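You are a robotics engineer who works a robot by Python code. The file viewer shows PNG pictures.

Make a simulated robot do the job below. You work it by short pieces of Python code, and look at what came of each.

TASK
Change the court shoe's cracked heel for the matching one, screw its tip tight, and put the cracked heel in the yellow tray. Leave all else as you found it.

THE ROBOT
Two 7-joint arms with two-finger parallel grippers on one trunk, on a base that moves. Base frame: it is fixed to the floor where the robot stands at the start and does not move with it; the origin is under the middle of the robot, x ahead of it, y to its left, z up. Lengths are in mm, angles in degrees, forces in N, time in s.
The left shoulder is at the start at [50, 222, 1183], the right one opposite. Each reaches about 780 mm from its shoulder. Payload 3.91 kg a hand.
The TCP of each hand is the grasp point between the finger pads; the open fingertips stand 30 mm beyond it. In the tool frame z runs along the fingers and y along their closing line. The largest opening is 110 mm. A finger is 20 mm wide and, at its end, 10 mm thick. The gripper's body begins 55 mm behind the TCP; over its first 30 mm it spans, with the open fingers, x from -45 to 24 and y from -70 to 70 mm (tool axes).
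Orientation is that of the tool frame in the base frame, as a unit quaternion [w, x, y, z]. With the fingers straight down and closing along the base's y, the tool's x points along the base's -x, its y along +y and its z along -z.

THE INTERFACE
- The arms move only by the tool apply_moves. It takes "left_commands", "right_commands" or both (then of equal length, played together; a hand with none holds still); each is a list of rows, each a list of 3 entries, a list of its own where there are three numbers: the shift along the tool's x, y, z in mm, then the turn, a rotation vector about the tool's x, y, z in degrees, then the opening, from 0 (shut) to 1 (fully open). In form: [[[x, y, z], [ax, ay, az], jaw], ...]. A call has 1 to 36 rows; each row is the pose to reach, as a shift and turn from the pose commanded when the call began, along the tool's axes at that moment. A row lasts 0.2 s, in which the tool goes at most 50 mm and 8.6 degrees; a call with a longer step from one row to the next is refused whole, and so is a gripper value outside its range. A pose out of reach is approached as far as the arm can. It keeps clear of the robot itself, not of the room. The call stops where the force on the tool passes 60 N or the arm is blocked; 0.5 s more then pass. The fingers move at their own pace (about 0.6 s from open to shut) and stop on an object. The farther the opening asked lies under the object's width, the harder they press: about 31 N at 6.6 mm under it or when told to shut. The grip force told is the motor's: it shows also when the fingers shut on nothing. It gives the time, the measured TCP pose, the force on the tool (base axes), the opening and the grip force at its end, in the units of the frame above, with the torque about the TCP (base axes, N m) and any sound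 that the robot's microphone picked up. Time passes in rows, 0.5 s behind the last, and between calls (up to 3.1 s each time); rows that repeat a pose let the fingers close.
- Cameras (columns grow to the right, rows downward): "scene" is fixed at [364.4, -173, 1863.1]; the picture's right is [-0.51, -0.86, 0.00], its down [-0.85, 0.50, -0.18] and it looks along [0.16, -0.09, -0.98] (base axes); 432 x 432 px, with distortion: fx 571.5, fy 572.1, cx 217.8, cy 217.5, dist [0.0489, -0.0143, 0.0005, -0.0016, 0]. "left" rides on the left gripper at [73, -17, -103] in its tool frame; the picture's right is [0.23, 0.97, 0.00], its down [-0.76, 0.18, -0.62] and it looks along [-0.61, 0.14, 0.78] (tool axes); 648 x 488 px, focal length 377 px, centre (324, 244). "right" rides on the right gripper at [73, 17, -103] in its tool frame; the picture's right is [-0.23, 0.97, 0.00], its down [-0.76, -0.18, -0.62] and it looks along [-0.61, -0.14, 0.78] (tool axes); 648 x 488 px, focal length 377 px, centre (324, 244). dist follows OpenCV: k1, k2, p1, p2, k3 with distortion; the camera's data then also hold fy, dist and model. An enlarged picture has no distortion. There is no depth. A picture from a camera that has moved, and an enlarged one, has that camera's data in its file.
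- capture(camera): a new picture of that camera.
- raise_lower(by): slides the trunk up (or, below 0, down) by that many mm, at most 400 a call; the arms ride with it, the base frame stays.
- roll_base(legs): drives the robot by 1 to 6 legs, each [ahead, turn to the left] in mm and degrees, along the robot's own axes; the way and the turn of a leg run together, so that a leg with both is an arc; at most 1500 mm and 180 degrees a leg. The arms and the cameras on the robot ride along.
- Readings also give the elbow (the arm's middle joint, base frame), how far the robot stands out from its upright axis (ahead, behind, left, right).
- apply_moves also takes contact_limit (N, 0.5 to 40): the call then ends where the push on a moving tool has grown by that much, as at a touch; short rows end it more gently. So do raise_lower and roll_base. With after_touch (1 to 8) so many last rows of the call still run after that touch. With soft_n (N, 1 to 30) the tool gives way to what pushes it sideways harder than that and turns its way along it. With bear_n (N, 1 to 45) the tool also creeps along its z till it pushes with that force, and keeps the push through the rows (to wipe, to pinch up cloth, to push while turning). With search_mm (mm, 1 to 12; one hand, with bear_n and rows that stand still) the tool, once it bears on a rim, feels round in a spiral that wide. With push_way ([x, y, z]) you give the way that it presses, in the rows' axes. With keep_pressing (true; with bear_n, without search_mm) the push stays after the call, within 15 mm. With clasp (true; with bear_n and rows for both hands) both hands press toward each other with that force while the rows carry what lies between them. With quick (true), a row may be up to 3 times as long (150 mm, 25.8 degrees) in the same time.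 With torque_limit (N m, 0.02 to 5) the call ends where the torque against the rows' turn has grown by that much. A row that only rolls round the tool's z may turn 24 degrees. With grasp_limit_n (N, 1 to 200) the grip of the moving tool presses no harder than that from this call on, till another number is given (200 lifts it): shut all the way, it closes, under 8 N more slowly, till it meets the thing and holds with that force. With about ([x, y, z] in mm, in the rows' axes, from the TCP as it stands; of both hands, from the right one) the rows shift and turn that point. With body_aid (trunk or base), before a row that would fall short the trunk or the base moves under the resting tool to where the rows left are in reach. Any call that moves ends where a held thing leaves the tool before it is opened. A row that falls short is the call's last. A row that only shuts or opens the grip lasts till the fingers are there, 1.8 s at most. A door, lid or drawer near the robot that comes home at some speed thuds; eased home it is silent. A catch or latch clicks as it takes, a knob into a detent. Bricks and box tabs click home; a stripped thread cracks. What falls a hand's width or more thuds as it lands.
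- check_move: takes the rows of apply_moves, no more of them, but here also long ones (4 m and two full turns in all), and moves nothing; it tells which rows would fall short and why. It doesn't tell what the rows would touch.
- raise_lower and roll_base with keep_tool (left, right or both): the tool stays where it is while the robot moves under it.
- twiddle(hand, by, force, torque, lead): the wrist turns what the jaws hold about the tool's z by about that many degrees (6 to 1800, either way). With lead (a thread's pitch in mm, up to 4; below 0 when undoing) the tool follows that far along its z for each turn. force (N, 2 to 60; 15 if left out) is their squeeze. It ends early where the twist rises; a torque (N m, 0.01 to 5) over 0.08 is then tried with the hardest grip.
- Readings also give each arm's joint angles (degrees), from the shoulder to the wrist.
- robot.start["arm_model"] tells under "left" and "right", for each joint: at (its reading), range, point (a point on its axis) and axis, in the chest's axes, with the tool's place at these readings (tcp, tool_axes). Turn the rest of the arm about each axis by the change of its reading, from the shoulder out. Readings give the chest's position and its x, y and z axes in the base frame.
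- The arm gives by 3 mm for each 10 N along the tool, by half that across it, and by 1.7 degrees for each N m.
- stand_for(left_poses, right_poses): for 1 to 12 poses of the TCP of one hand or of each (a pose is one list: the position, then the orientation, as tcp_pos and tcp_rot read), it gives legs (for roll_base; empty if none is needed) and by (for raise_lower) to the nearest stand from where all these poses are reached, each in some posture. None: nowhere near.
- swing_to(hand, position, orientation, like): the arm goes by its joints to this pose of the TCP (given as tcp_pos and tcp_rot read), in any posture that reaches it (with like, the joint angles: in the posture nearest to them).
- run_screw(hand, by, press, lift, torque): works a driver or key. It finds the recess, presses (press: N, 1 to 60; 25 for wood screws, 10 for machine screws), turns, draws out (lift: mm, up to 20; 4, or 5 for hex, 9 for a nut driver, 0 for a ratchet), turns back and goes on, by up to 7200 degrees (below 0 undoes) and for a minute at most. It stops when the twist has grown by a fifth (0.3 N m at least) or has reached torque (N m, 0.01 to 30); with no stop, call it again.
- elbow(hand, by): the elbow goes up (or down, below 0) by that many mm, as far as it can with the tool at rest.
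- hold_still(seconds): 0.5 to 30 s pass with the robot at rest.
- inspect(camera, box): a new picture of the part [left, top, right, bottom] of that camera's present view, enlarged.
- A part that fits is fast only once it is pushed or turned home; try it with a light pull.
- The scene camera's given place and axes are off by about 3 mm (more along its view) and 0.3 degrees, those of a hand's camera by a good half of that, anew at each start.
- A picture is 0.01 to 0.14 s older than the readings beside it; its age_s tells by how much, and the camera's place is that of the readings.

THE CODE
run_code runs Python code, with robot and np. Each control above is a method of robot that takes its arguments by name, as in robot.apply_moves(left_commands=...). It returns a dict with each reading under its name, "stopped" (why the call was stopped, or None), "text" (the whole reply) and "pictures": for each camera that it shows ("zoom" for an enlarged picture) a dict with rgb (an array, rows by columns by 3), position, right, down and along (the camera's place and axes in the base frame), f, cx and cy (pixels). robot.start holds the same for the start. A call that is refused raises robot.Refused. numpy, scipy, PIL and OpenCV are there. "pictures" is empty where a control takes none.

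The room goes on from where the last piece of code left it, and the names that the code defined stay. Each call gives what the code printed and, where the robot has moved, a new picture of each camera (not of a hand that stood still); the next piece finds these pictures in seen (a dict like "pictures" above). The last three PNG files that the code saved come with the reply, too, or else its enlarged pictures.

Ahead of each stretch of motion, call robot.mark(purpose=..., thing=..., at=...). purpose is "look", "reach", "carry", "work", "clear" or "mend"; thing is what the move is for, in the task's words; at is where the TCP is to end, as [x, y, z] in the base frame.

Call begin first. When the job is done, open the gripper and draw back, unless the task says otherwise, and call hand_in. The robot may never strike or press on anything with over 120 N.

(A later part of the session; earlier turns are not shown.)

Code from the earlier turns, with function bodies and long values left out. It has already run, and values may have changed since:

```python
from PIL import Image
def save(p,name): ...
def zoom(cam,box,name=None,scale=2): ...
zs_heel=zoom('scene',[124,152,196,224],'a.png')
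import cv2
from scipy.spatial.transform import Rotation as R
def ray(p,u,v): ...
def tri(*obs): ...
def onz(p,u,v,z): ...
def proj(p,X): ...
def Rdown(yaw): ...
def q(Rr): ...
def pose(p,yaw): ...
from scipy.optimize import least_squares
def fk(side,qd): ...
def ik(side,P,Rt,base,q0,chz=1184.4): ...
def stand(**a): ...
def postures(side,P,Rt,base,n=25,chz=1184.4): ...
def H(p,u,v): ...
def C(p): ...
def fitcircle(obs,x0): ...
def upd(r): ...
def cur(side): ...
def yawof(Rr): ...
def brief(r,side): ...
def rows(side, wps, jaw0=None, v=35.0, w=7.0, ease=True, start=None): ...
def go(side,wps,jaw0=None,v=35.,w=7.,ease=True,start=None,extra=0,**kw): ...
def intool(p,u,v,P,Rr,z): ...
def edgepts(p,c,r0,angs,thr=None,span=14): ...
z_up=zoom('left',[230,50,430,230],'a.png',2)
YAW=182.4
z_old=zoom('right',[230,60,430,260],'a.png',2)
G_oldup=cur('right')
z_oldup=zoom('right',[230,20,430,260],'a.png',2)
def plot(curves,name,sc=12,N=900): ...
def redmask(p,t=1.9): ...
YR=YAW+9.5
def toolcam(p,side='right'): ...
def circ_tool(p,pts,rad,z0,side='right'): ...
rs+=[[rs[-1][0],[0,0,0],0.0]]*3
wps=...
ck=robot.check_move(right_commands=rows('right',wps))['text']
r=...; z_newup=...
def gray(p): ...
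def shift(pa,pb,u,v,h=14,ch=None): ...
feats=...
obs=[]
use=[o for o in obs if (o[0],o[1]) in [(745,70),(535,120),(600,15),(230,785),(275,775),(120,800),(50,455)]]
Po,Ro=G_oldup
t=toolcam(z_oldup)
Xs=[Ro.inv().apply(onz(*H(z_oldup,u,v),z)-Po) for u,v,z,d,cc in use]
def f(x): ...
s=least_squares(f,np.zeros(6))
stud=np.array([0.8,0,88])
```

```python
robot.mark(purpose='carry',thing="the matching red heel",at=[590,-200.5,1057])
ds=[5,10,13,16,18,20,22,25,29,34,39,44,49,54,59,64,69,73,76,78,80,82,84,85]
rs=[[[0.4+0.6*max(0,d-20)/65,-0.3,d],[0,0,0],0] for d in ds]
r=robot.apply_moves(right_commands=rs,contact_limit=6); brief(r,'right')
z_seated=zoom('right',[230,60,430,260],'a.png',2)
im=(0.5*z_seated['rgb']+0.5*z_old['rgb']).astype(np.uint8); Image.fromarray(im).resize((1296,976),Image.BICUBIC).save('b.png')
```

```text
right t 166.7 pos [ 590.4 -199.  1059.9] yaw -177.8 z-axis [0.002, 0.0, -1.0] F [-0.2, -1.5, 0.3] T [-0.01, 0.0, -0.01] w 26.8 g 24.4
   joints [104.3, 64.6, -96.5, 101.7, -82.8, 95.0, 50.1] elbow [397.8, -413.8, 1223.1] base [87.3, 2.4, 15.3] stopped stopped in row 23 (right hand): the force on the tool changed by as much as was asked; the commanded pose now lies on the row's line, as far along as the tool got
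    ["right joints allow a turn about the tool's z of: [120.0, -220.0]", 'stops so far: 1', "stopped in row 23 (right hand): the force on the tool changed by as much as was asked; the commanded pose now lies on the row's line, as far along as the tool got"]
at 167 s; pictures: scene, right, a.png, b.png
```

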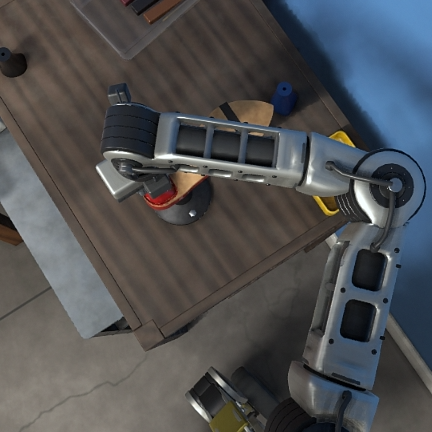

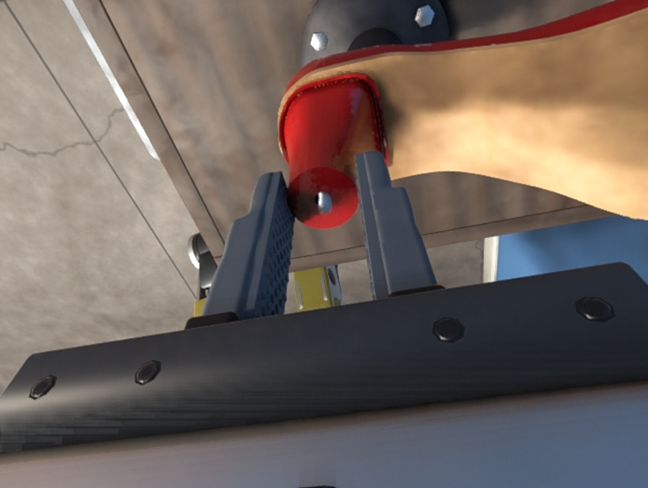

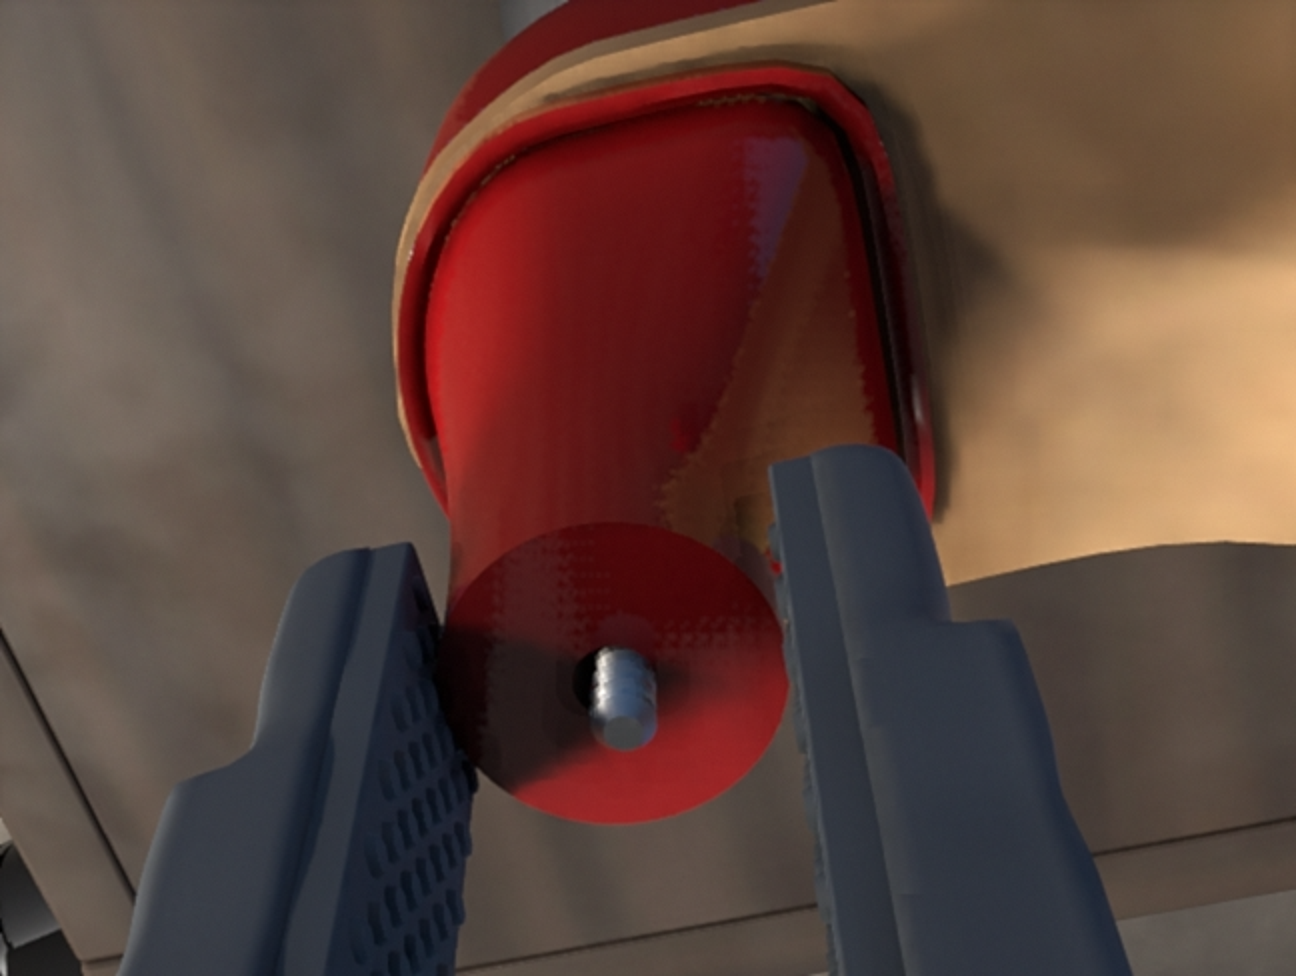

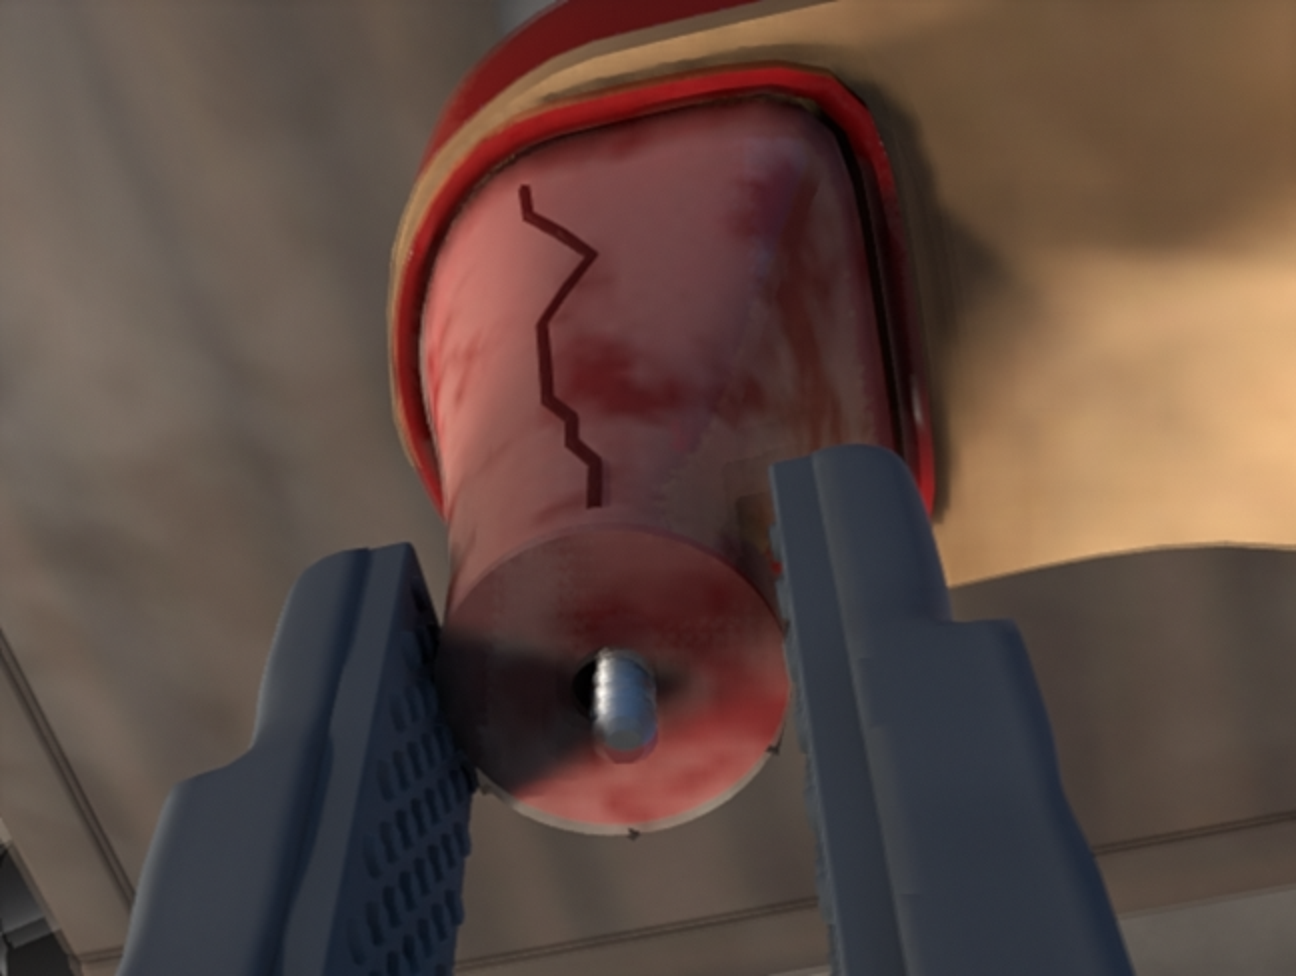

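```python
robot.mark(purpose='work',thing="the matching red heel",at=[590,-200,1058])
r=robot.apply_moves(right_commands=[[[0,0.4,1.5],[0,0,0],0],[[0,0.6,3],[0,0,0],0],[[0,0.6,3],[0,0,0],0]]); brief(r,'right')
robot.mark(purpose='clear',thing="the matching red heel",at=[535,-195,1150])
P,Rr=cur('right')
rs=[[[0,0,-2.5],[0,0,0],0],[[0,0,-2.5],[0,0,0],0.4],[[0,0,-3],[0,0,0],0.42]]
rs+=rows('right',[(P+[0,0,48],Rr,0.42),([535,-195,1150],Rr,0.42)],v=25)
r=robot.apply_moves(right_commands=rs); brief(r,'right')
```

```text
right t 167.4 pos [ 590.2 -199.  1059.8] yaw -177.9 z-axis [0.006, 0.002, -1.0] F [1.6, -2.5, 5.7] T [-0.02, -0.02, 0.04] w 26.8 g 24.2
   joints [104.2, 64.7, -96.4, 101.8, -82.9, 94.9, 50.3] elbow [397.8, -413.8, 1223.1] base [87.3, 2.4, 15.3] stopped None
    ["right joints allow a turn about the tool's z of: [120.0, -220.0]", 'stops so far: 1']
right t 169.8 pos [ 533.3 -196.4 1149.3] yaw -177.8 z-axis [0.008, 0.002, -1.0] F [0.5, 0.3, -0.6] T [0.03, -0.04, 0.01] w 45.7 g 0.1
   joints [113.6, 66.7, -88.8, 109.5, -73.4, 107.8, 58.7] elbow [385.2, -423.0, 1243.8] base [87.3, 2.4, 15.3] stopped None
    ["right joints allow a turn about the tool's z of: [110.0, -230.0]", 'stops so far: 1']
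at 170 s; pictures: scene, right
```

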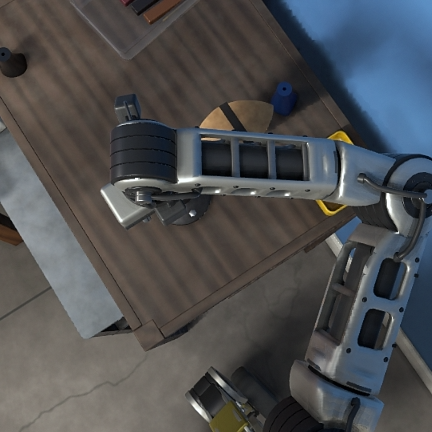

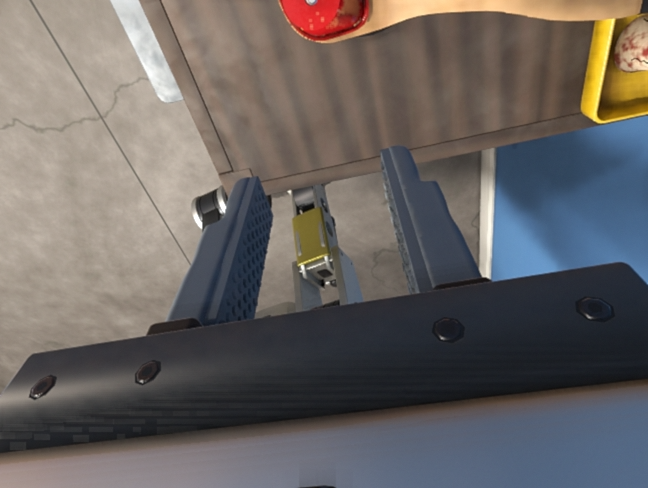

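```python
robot.mark(purpose='carry',thing="the heel's tip",at=[590,-201,1165])
r=robot.roll_base(legs=[[0,-45.1]]); brief(r,'left'); brief(r,'right')
z_up2=zoom('left',[230,50,430,230],'a.png',2)
im=(0.5*z_up2['rgb']+0.5*z_up['rgb']).astype(np.uint8); Image.fromarray(im).resize((1296,976),Image.BICUBIC).save('b.png')
```

```text
left t 172.4 pos [ 592.3 -197.5 1163.7] yaw 80.5 z-axis [0.001, -0.002, -1.0] F [0.3, 0.8, -0.5] T [-0.01, -0.04, -0.02] w 26.1 g 17.8
   joints [115.3, 11.8, -103.1, 57.4, 114.8, -97.0, 154.5] elbow [496.4, 69.8, 1310.7] base [90.4, -1.3, -29.7] stopped None
    ['stops so far: 1']
right t 172.4 pos [ 265.4 -454.5 1146.5] yaw 137.1 z-axis [0.004, -0.001, -1.0] F [-0.2, -0.1, 0.5] T [-0.01, -0.01, -0.06] w 45.7 g 0.1
   joints [113.4, 66.7, -88.8, 109.4, -73.4, 107.8, 58.6] elbow [-3.6, -511.2, 1242.1] base [90.4, -1.3, -29.7] stopped None
    ['stops so far: 1']
at 172 s; pictures: scene, right, left, a.png, b.png
```

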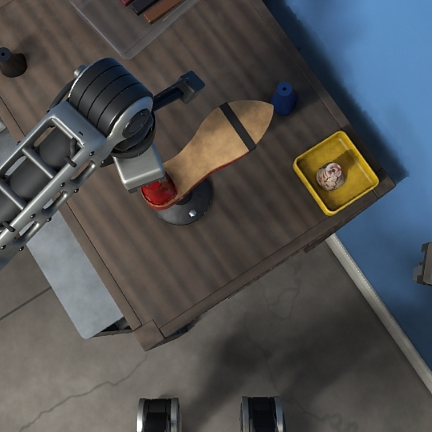

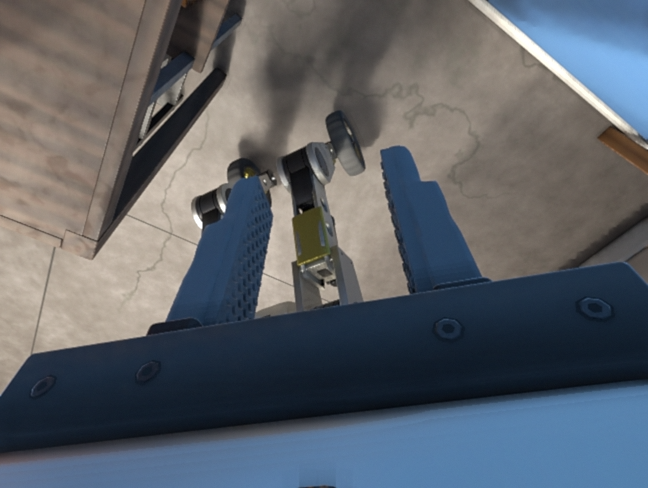

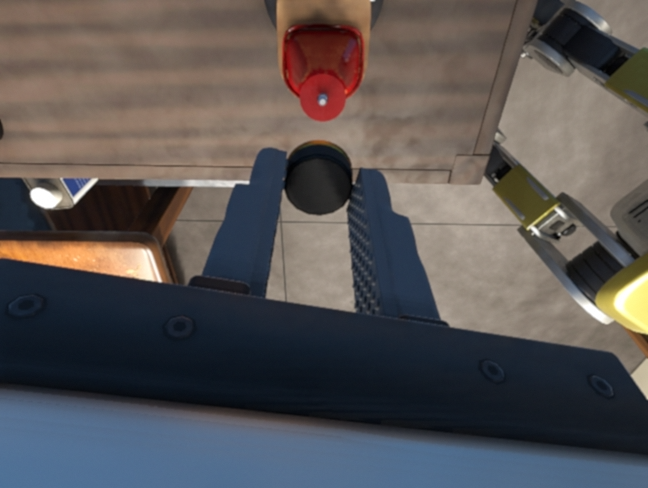

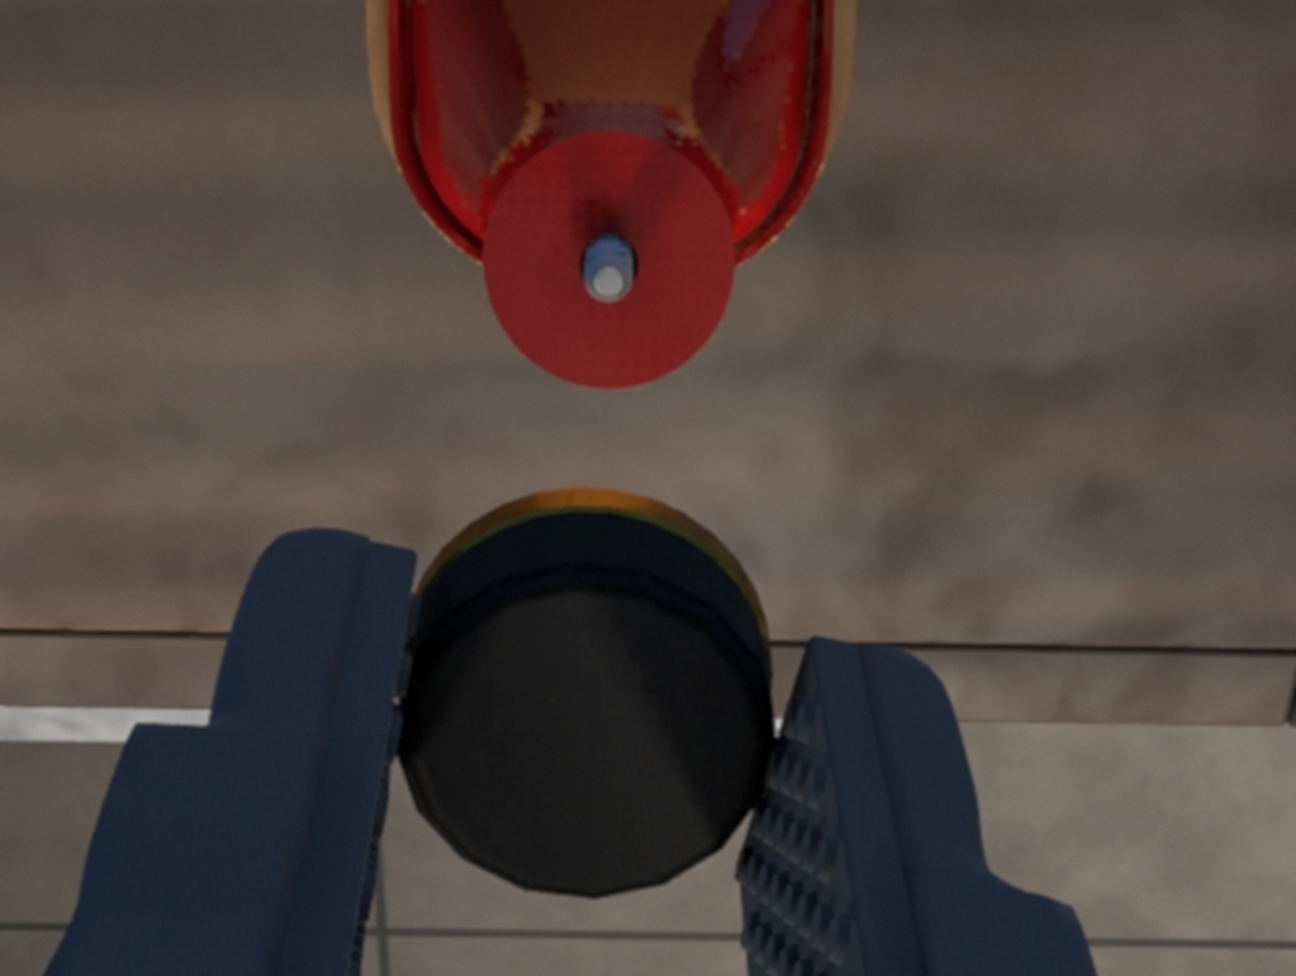

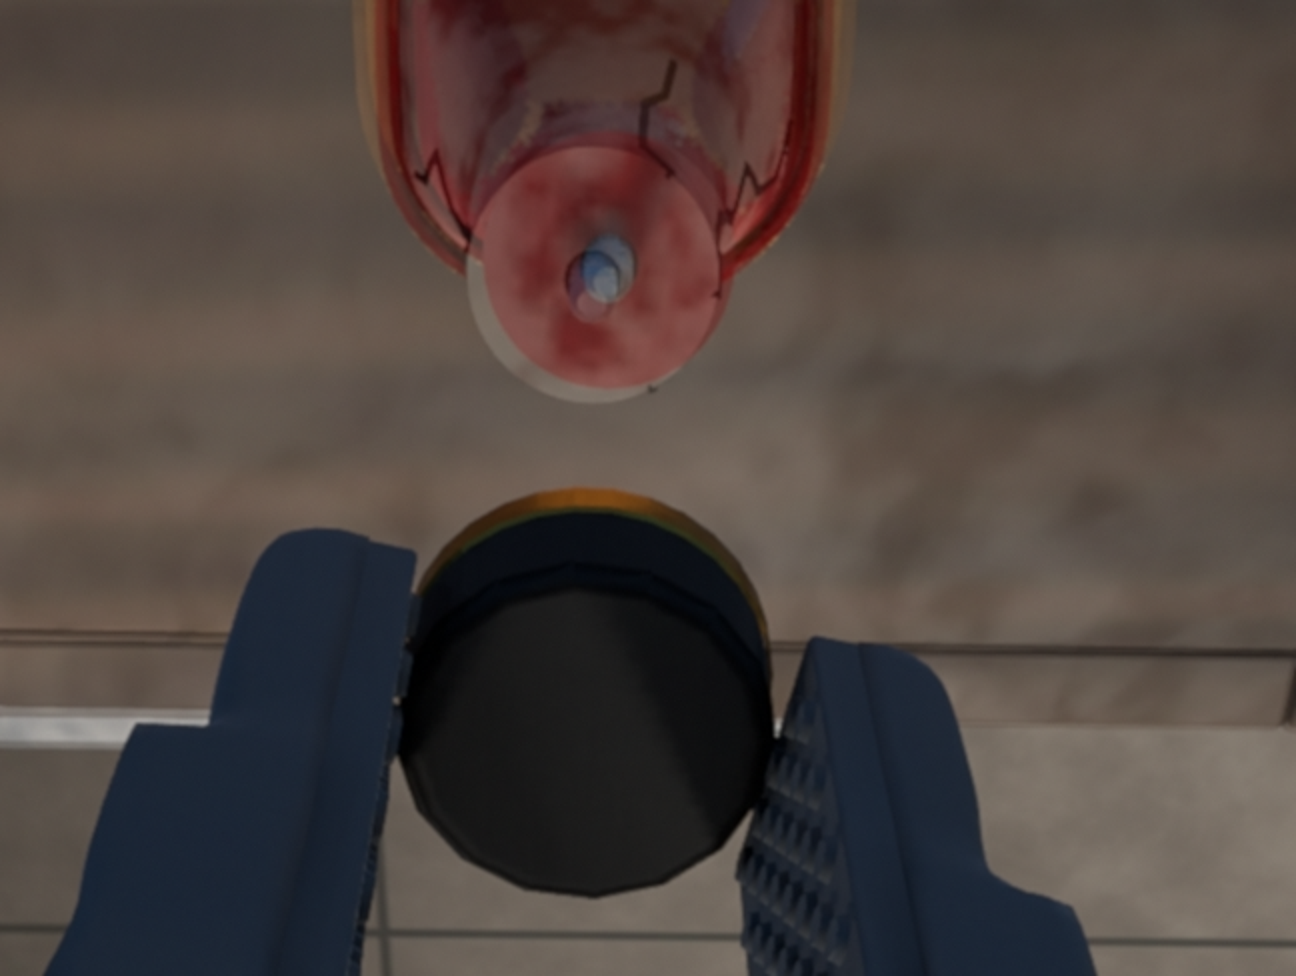

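```python
d=onz(*H(toolcam(z_up2,'left'),608,283),112)-onz(*H(toolcam(z_up,'left'),592,303),112); print(d)
robot.mark(purpose='carry',thing="the heel's tip",at=[590.3,-200.7,1081])
rs=[[[d[0]*min(1,s/45),d[1]*min(1,s/45),s],[0,0,0],0] for s in (8,22,40,56,67,73)]
r=robot.apply_moves(left_commands=rs); brief(r,'left')
r=robot.apply_moves(left_commands=[[[0,0,s],[0,0,0],0] for s in (3,5,7,8.5,10,11.5,13,14.5,16)],contact_limit=4); brief(r,'left')
z_on=zoom('left',[230,110,430,260],'a.png',2)
```

```text
[2.38 1.16 0.  ]
left t 173.9 pos [ 589.2 -201.4 1090.4] yaw 80.5 z-axis [0.001, -0.002, -1.0] F [-1.1, -0.7, 0.4] T [0.0, -0.02, 0.01] w 26.1 g 18.0
   joints [108.7, 14.4, -104.5, 65.0, 110.3, -89.1, 158.4] elbow [511.0, 79.7, 1275.9] base [90.4, -1.3, -29.8] stopped None
    ["left joints allow a turn about the tool's z of: [330.0, -30.0]", 'stops so far: 1']
left t 175.9 pos [ 589.5 -201.  1081.8] yaw 80.5 z-axis [0.001, -0.002, -1.0] F [-0.3, 0.4, -0.2] T [0.01, -0.03, 0.02] w 26.1 g 18.2
   joints [108.9, 14.2, -106.4, 65.3, 111.4, -87.5, 158.1] elbow [508.7, 79.9, 1275.7] base [90.4, -1.3, -29.8] stopped stopped in row 7 (left hand): the force on the tool changed by as much as was asked; the commanded pose now lies on the row's line, as far along as the tool got
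    ["left joints allow a turn about the tool's z of: [330.0, -10.0]", 'stops so far: 1', "stopped in row 7 (left hand): the force on the tool changed by as much as was asked; the commanded pose now lies on the row's line, as far along as the tool got"]
at 176 s; pictures: scene, left, a.png
```

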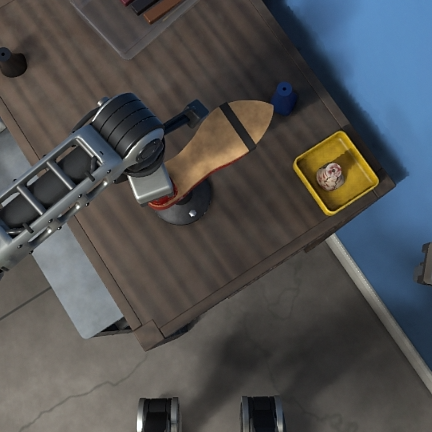

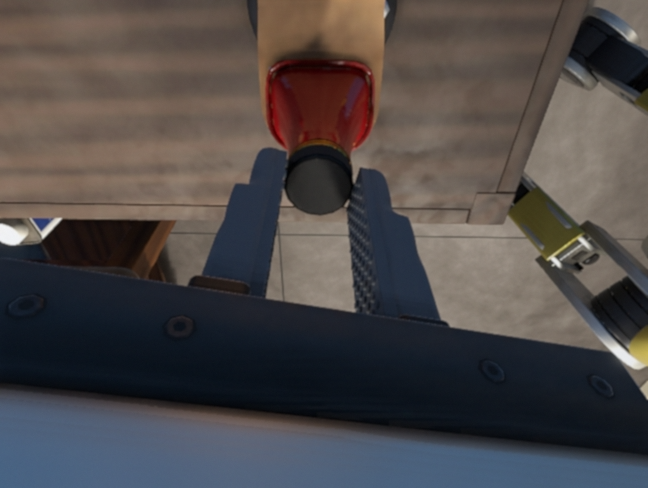

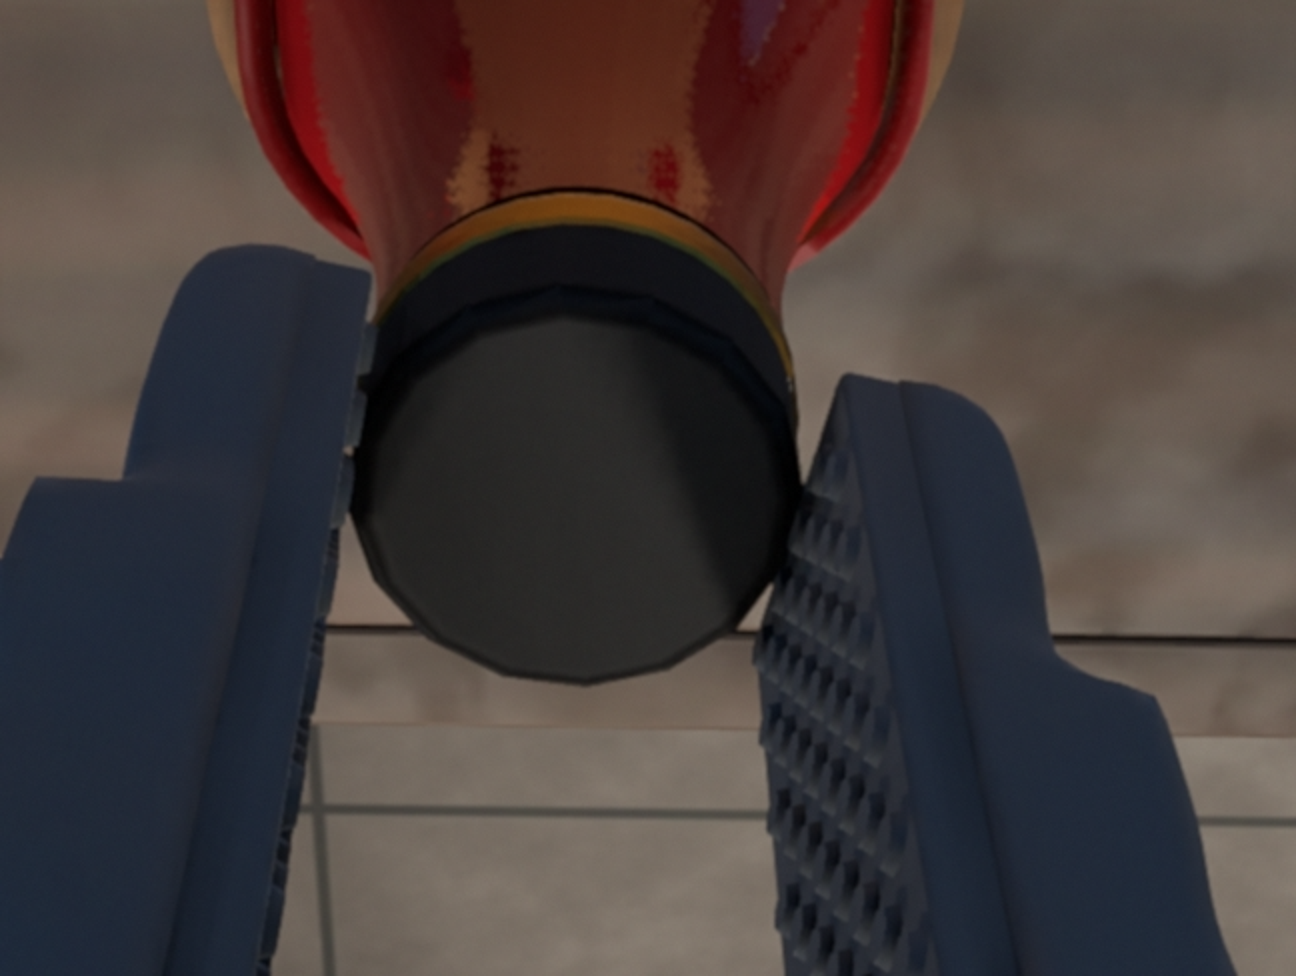

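```python
robot.mark(purpose='work',thing="the heel's tip",at=[590,-201,1080])
angs=[8]+list(np.arange(26,291,18))
r=robot.apply_moves(left_commands=[[[0,0,0],[0,0,float(a)],0] for a in angs],bear_n=4,torque_limit=0.2); brief(r,'left')
z_on2=zoom('left',[230,110,430,260],'a.png',2)
```

```text
left t 179.5 pos [ 590.4 -201.3 1081.2] yaw 162.8 z-axis [0.003, -0.007, -1.0] F [3.1, -1.5, 2.1] T [-0.03, -0.09, 0.05] w 26.1 g 17.6
   joints [95.7, 15.6, -82.6, 65.8, 91.2, -100.0, -116.8] elbow [522.2, 79.5, 1216.6] base [90.4, -1.3, -29.7] stopped None
    ["left joints allow a turn about the tool's z of: [50.0, -290.0]", 'stops so far: 1']
at 180 s; pictures: scene, left, a.png
```

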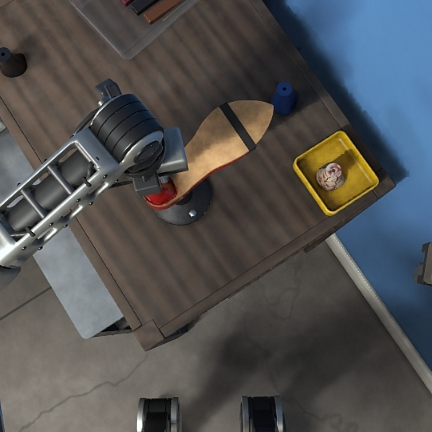

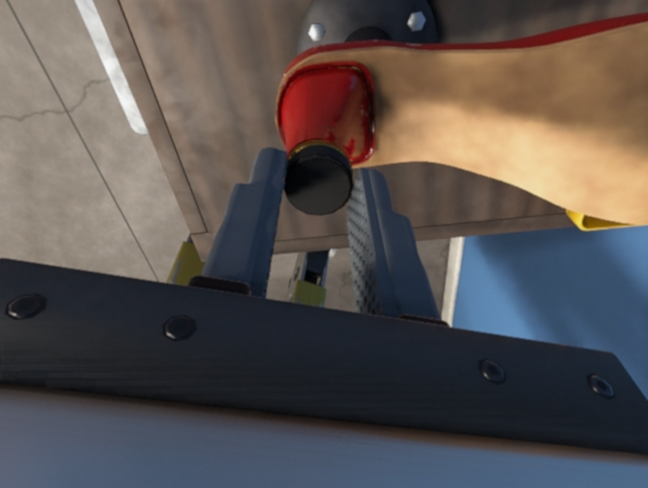

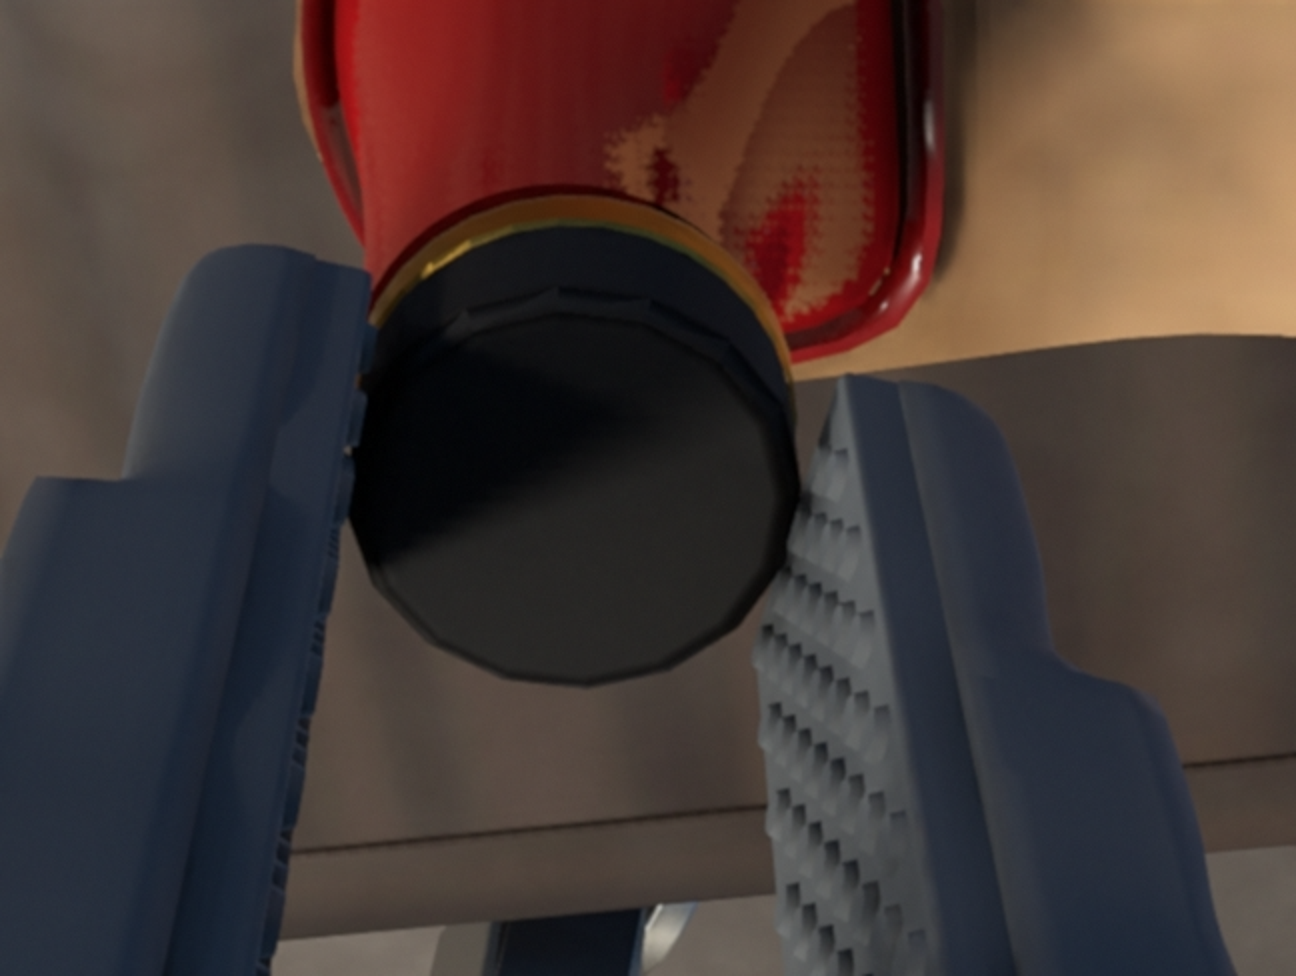

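```python
r=robot.elbow(hand='left',by=80); brief(r,'left')
r=robot.twiddle(hand='left',by=1500,force=20,torque=0.35,lead=0.8); brief(r,'left')
z_on3=zoom('left',[230,110,430,260],'a.png',2)
```

```text
left t 180.8 pos [ 590.5 -201.3 1081.2] yaw 162.8 z-axis [0.003, -0.007, -1.0] F [1.9, -2.3, 2.8] T [-0.09, -0.06, -0.01] w 26.1 g 17.7
   joints [114.5, 12.4, -117.0, 65.9, 120.6, -81.5, -122.0] elbow [497.7, 75.5, 1300.5] base [90.4, -1.4, -29.8] stopped None
    ['stops so far: 1']
left t 243.3 pos [ 591.6 -199.2 1078.6] yaw 132.5 z-axis [-0.007, -0.012, -1.0] F [-0.2, -1.3, 0.2] T [0.02, 0.01, -0.04] w 41.3 g 0.1
   joints [84.0, 12.3, -61.9, 65.7, 73.3, -111.0, -149.0] elbow [518.2, 62.5, 1168.7] base [90.4, -1.3, -29.8] stopped None
    ['stops so far: 1', 'fingers rolled: 1110.0', 'strokes: 7']
at 243 s; pictures: scene, left, a.png
```

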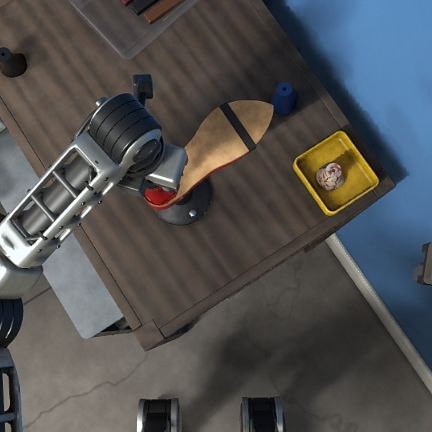

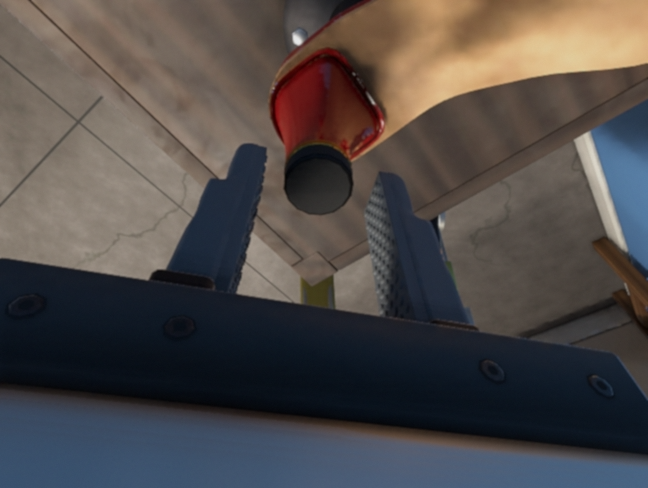

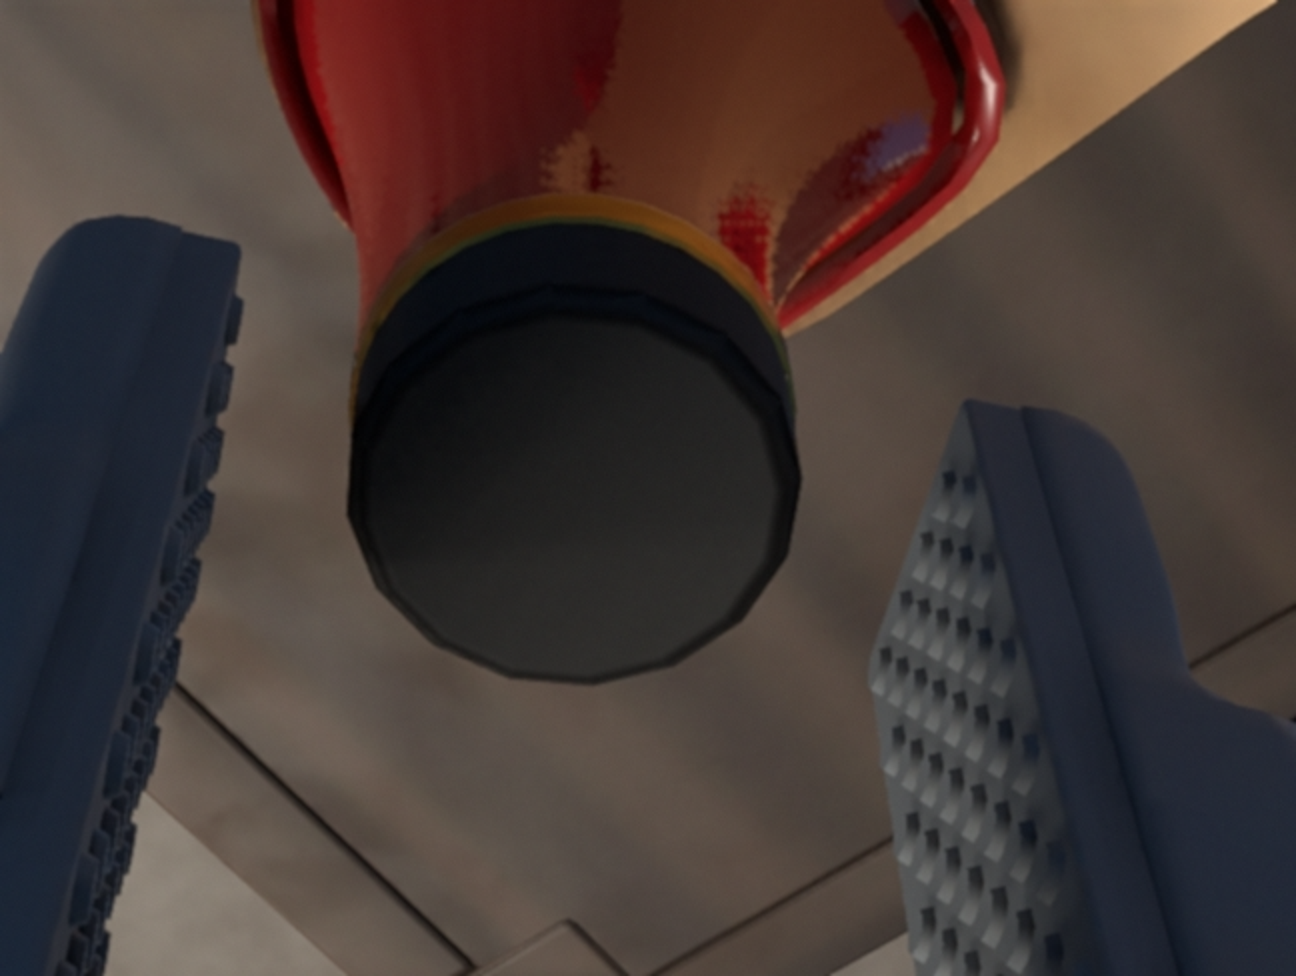

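```python
r=robot.elbow(hand='left',by=90); brief(r,'left')
P,Rr=cur('left')
corr=(Rr.inv()*Rdown(yawof(Rr)))
n=14; rs=[]
for i in range(1,n+1):
    f=i/n; Rt=R.from_rotvec(corr.as_rotvec()*f)*R.from_euler('z',-175*f,degrees=True)
    rs.append([Rr.inv().apply(np.array([-0.6,-0.8,0])*f).tolist(),np.degrees(Rt.as_rotvec()).tolist(),41.3/110])
try: r=robot.apply_moves(left_commands=rs)
except robot.Refused as e:
    print(e); r=robot.apply_moves(left_commands=rows('left',[(P+[-0.6,-0.8,0],Rdown(yawof(Rr)+175),41.3/110)],w=8,ease=False))
brief(r,'left')
r=robot.twiddle(hand='left',by=720,force=20,torque=0.35,lead=0.8); brief(r,'left')
z_on4=zoom('left',[230,110,430,260],'a.png',2)
```

```text
left t 244.7 pos [ 591.5 -199.3 1078.7] yaw 132.6 z-axis [-0.007, -0.012, -1.0] F [0.1, -0.1, -0.4] T [-0.02, -0.01, 0.01] w 41.3 g 0.0
   joints [103.8, 15.7, -97.7, 65.5, 104.3, -91.5, -148.6] elbow [519.4, 79.8, 1256.6] base [90.4, -1.4, -29.8] stopped None
    ['stops so far: 1']
left t 248.0 pos [ 590.2 -200.6 1079. ] yaw -52.5 z-axis [0.001, 0.002, -1.0] F [0.6, -0.4, -0.2] T [-0.02, -0.02, 0.03] w 41.3 g 0.0
   joints [112.3, 13.1, -113.2, 65.6, 117.0, -83.8, 23.9] elbow [505.1, 74.4, 1290.7] base [90.4, -1.3, -29.8] stopped None
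    ["left joints allow a turn about the tool's z of: [200.0, -160.0]", 'stops so far: 1']
left t 275.0 pos [ 591.6 -201.5 1079.7] yaw 149.7 z-axis [0.002, -0.001, -1.0] F [-0.6, -0.2, -0.1] T [-0.04, 0.0, -0.01] w 40.6 g 0.1
   joints [92.5, 14.7, -76.9, 65.2, 86.3, -103.4, -130.2] elbow [522.8, 73.7, 1200.4] base [90.4, -1.3, -29.8] stopped the twist at the wrist rose to the torque asked for
    ['stops so far: 1', 'fingers rolled: 334.0', 'strokes: 4', 'stopped: the twist at the wrist rose to the torque asked for']
at 275 s; pictures: scene, left, a.png
```

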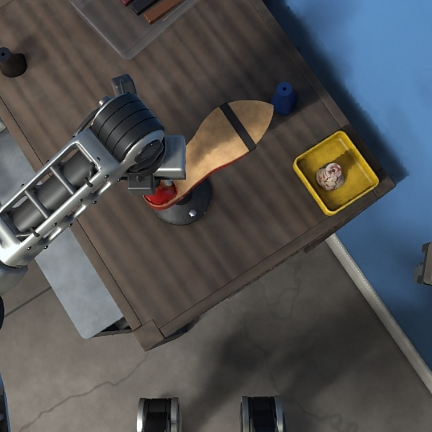

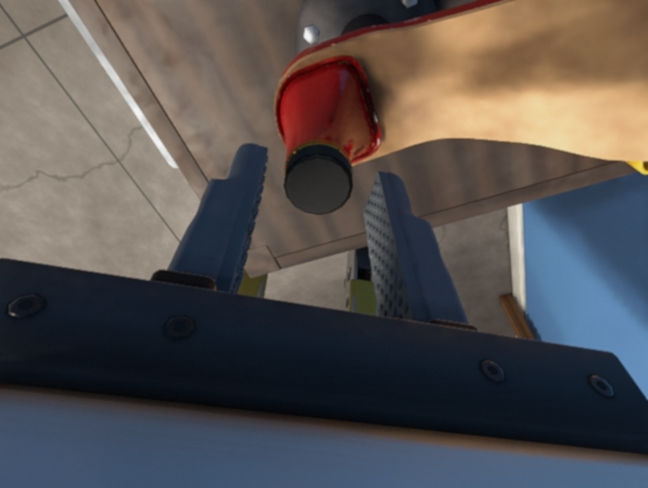

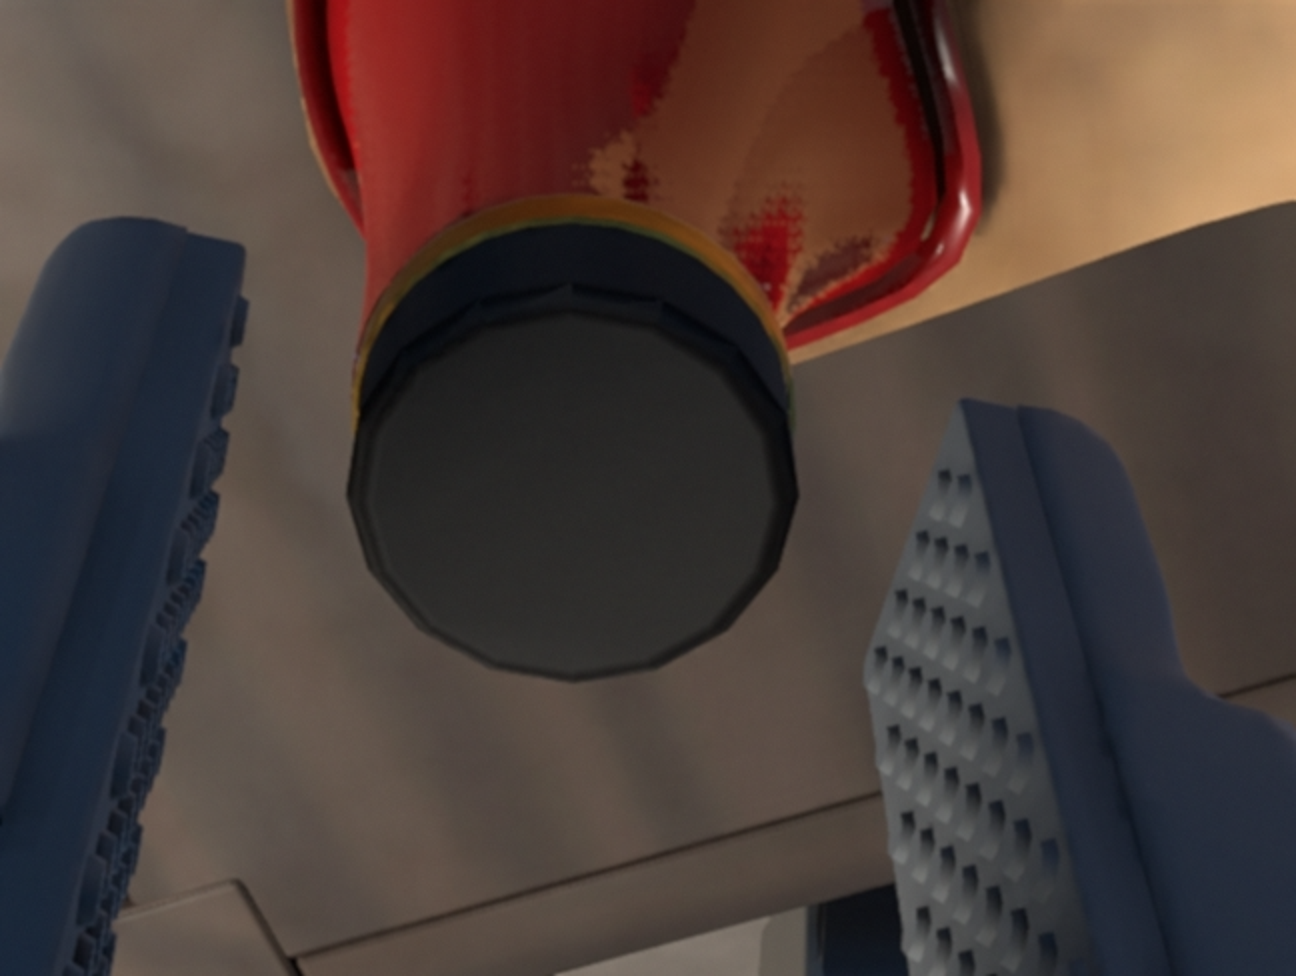

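```python
robot.mark(purpose='work',thing="the heel's tip",at=[591,-201,1081])
rs=[[[0,0,0],[0,0,0],0]]*2+[[[0,0,-1.2],[0,0,0],0],[[0,0,-2.5],[0,0,0],0],[[0,0,-2.5],[0,0,0],0],[[0,0,-2.5],[0,0,0],0]]
r=robot.apply_moves(left_commands=rs,grasp_limit_n=20); brief(r,'left')
z_pull=zoom('left',[230,110,430,260],'a.png',2)
```

```text
left t 277.2 pos [ 591.6 -201.5 1079.7] yaw 149.9 z-axis [0.002, 0.001, -1.0] F [-0.8, 0.1, -5.4] T [-0.06, 0.01, -0.02] w 24.8 g 18.2
   joints [92.5, 14.7, -76.9, 65.2, 86.3, -103.4, -130.1] elbow [522.8, 73.7, 1200.4] base [90.4, -1.3, -29.8] stopped None
    ["left joints allow a turn about the tool's z of: [40.0, -300.0]", 'stops so far: 1']
at 277 s; pictures: scene, left, a.png
```

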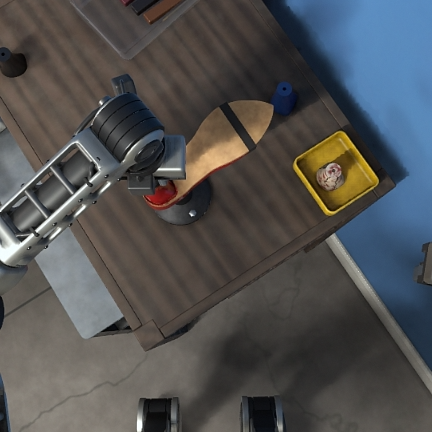

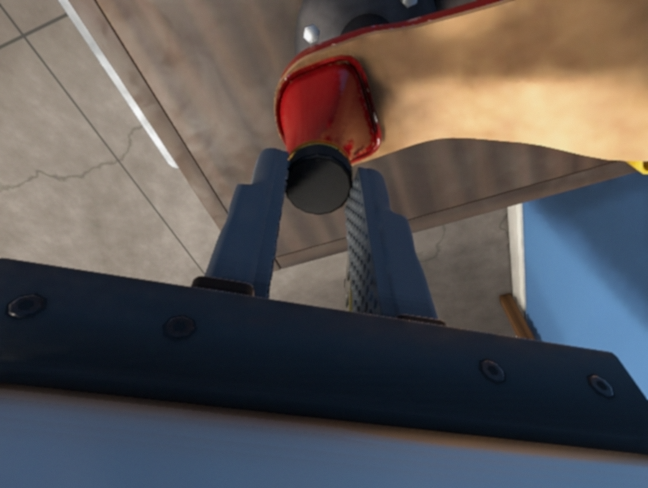

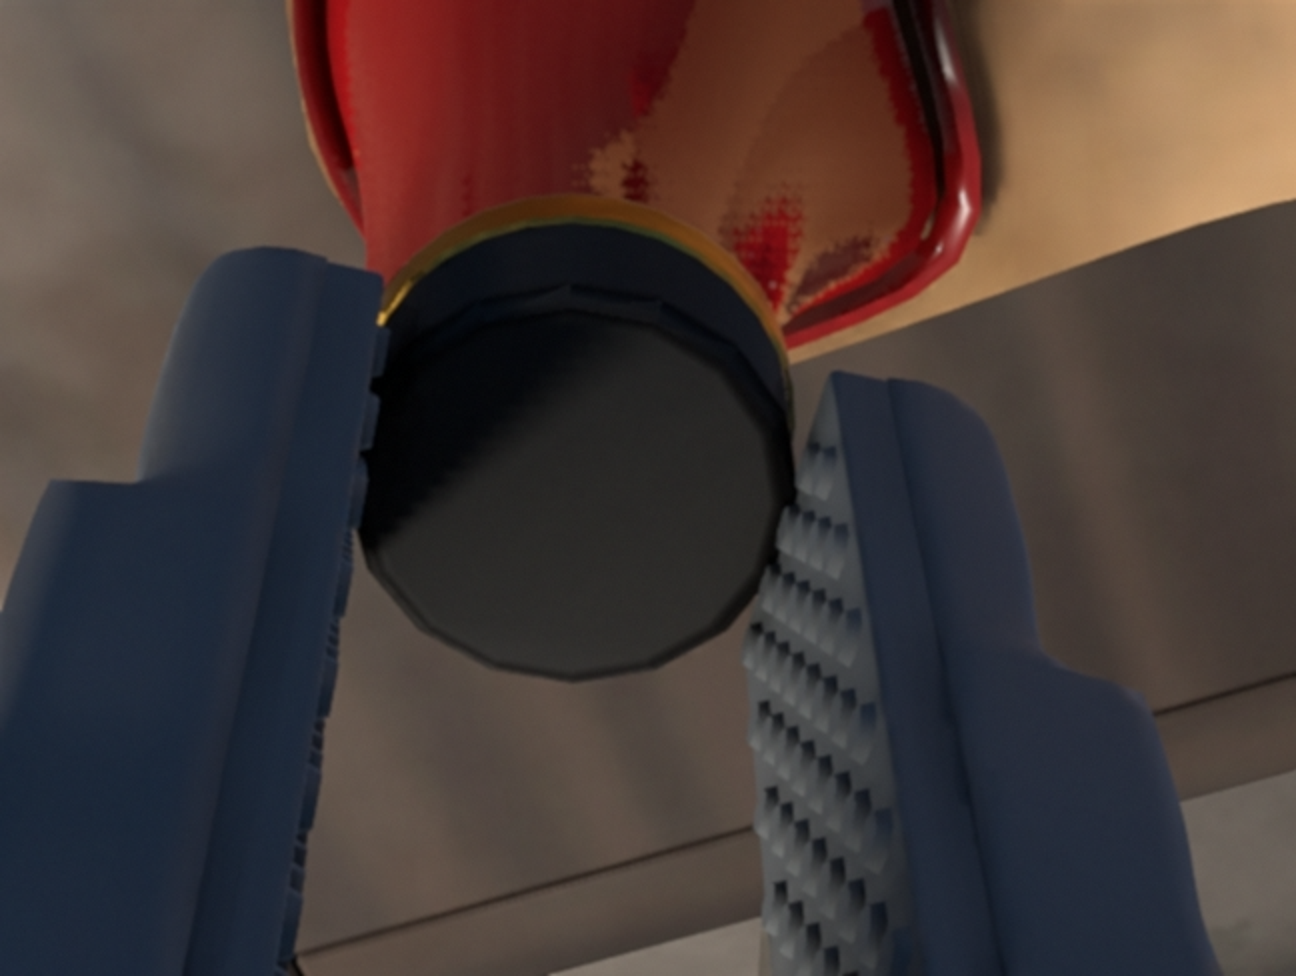

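```python
P,Rr=cur('left')
rs=[[[0,0,2],[0,0,0],0],[[0,0,2],[0,0,0],0.45],[[0,0,0],[0,0,0],0.5]]
rs+=rows('left',[(P+[0,0,45],Rr,0.6),([505,-40,1150],Rr,1.0)],jaw0=0.5,v=28)
ck=robot.check_move(left_commands=rs)['text']; print(ck)
if ck.startswith('every'):
    robot.mark(purpose='clear',thing="the heel's tip",at=[505,-40,1150])
    r=robot.apply_moves(left_commands=rs); brief(r,'left')
    z_fin=zoom('scene',[124,152,196,224],'a.png')
    im=(0.5*z_fin['rgb']+0.5*zs_heel['rgb']).astype(np.uint8); Image.fromarray(im).resize((864,864),Image.BICUBIC).save('b.png')
    z_ft=zoom('scene',[260,70,400,220],'c.png')
```

```text
every row is in reach
left t 280.8 pos [ 503.3  -40.8 1152.1] yaw 149.9 z-axis [0.0, 0.0, -1.0] F [-0.9, 0.2, -0.3] T [0.01, 0.01, 0.02] w 109.7 g 0.1
   joints [109.3, 46.0, -83.0, 110.2, 110.4, -104.4, -112.7] elbow [519.5, 241.5, 1265.6] base [90.4, -1.4, -29.8] stopped None
    ["left joints allow a turn about the tool's z of: [60.0, -310.0]", 'stops so far: 1']
at 281 s; pictures: scene, left, a.png, b.png, c.png
```

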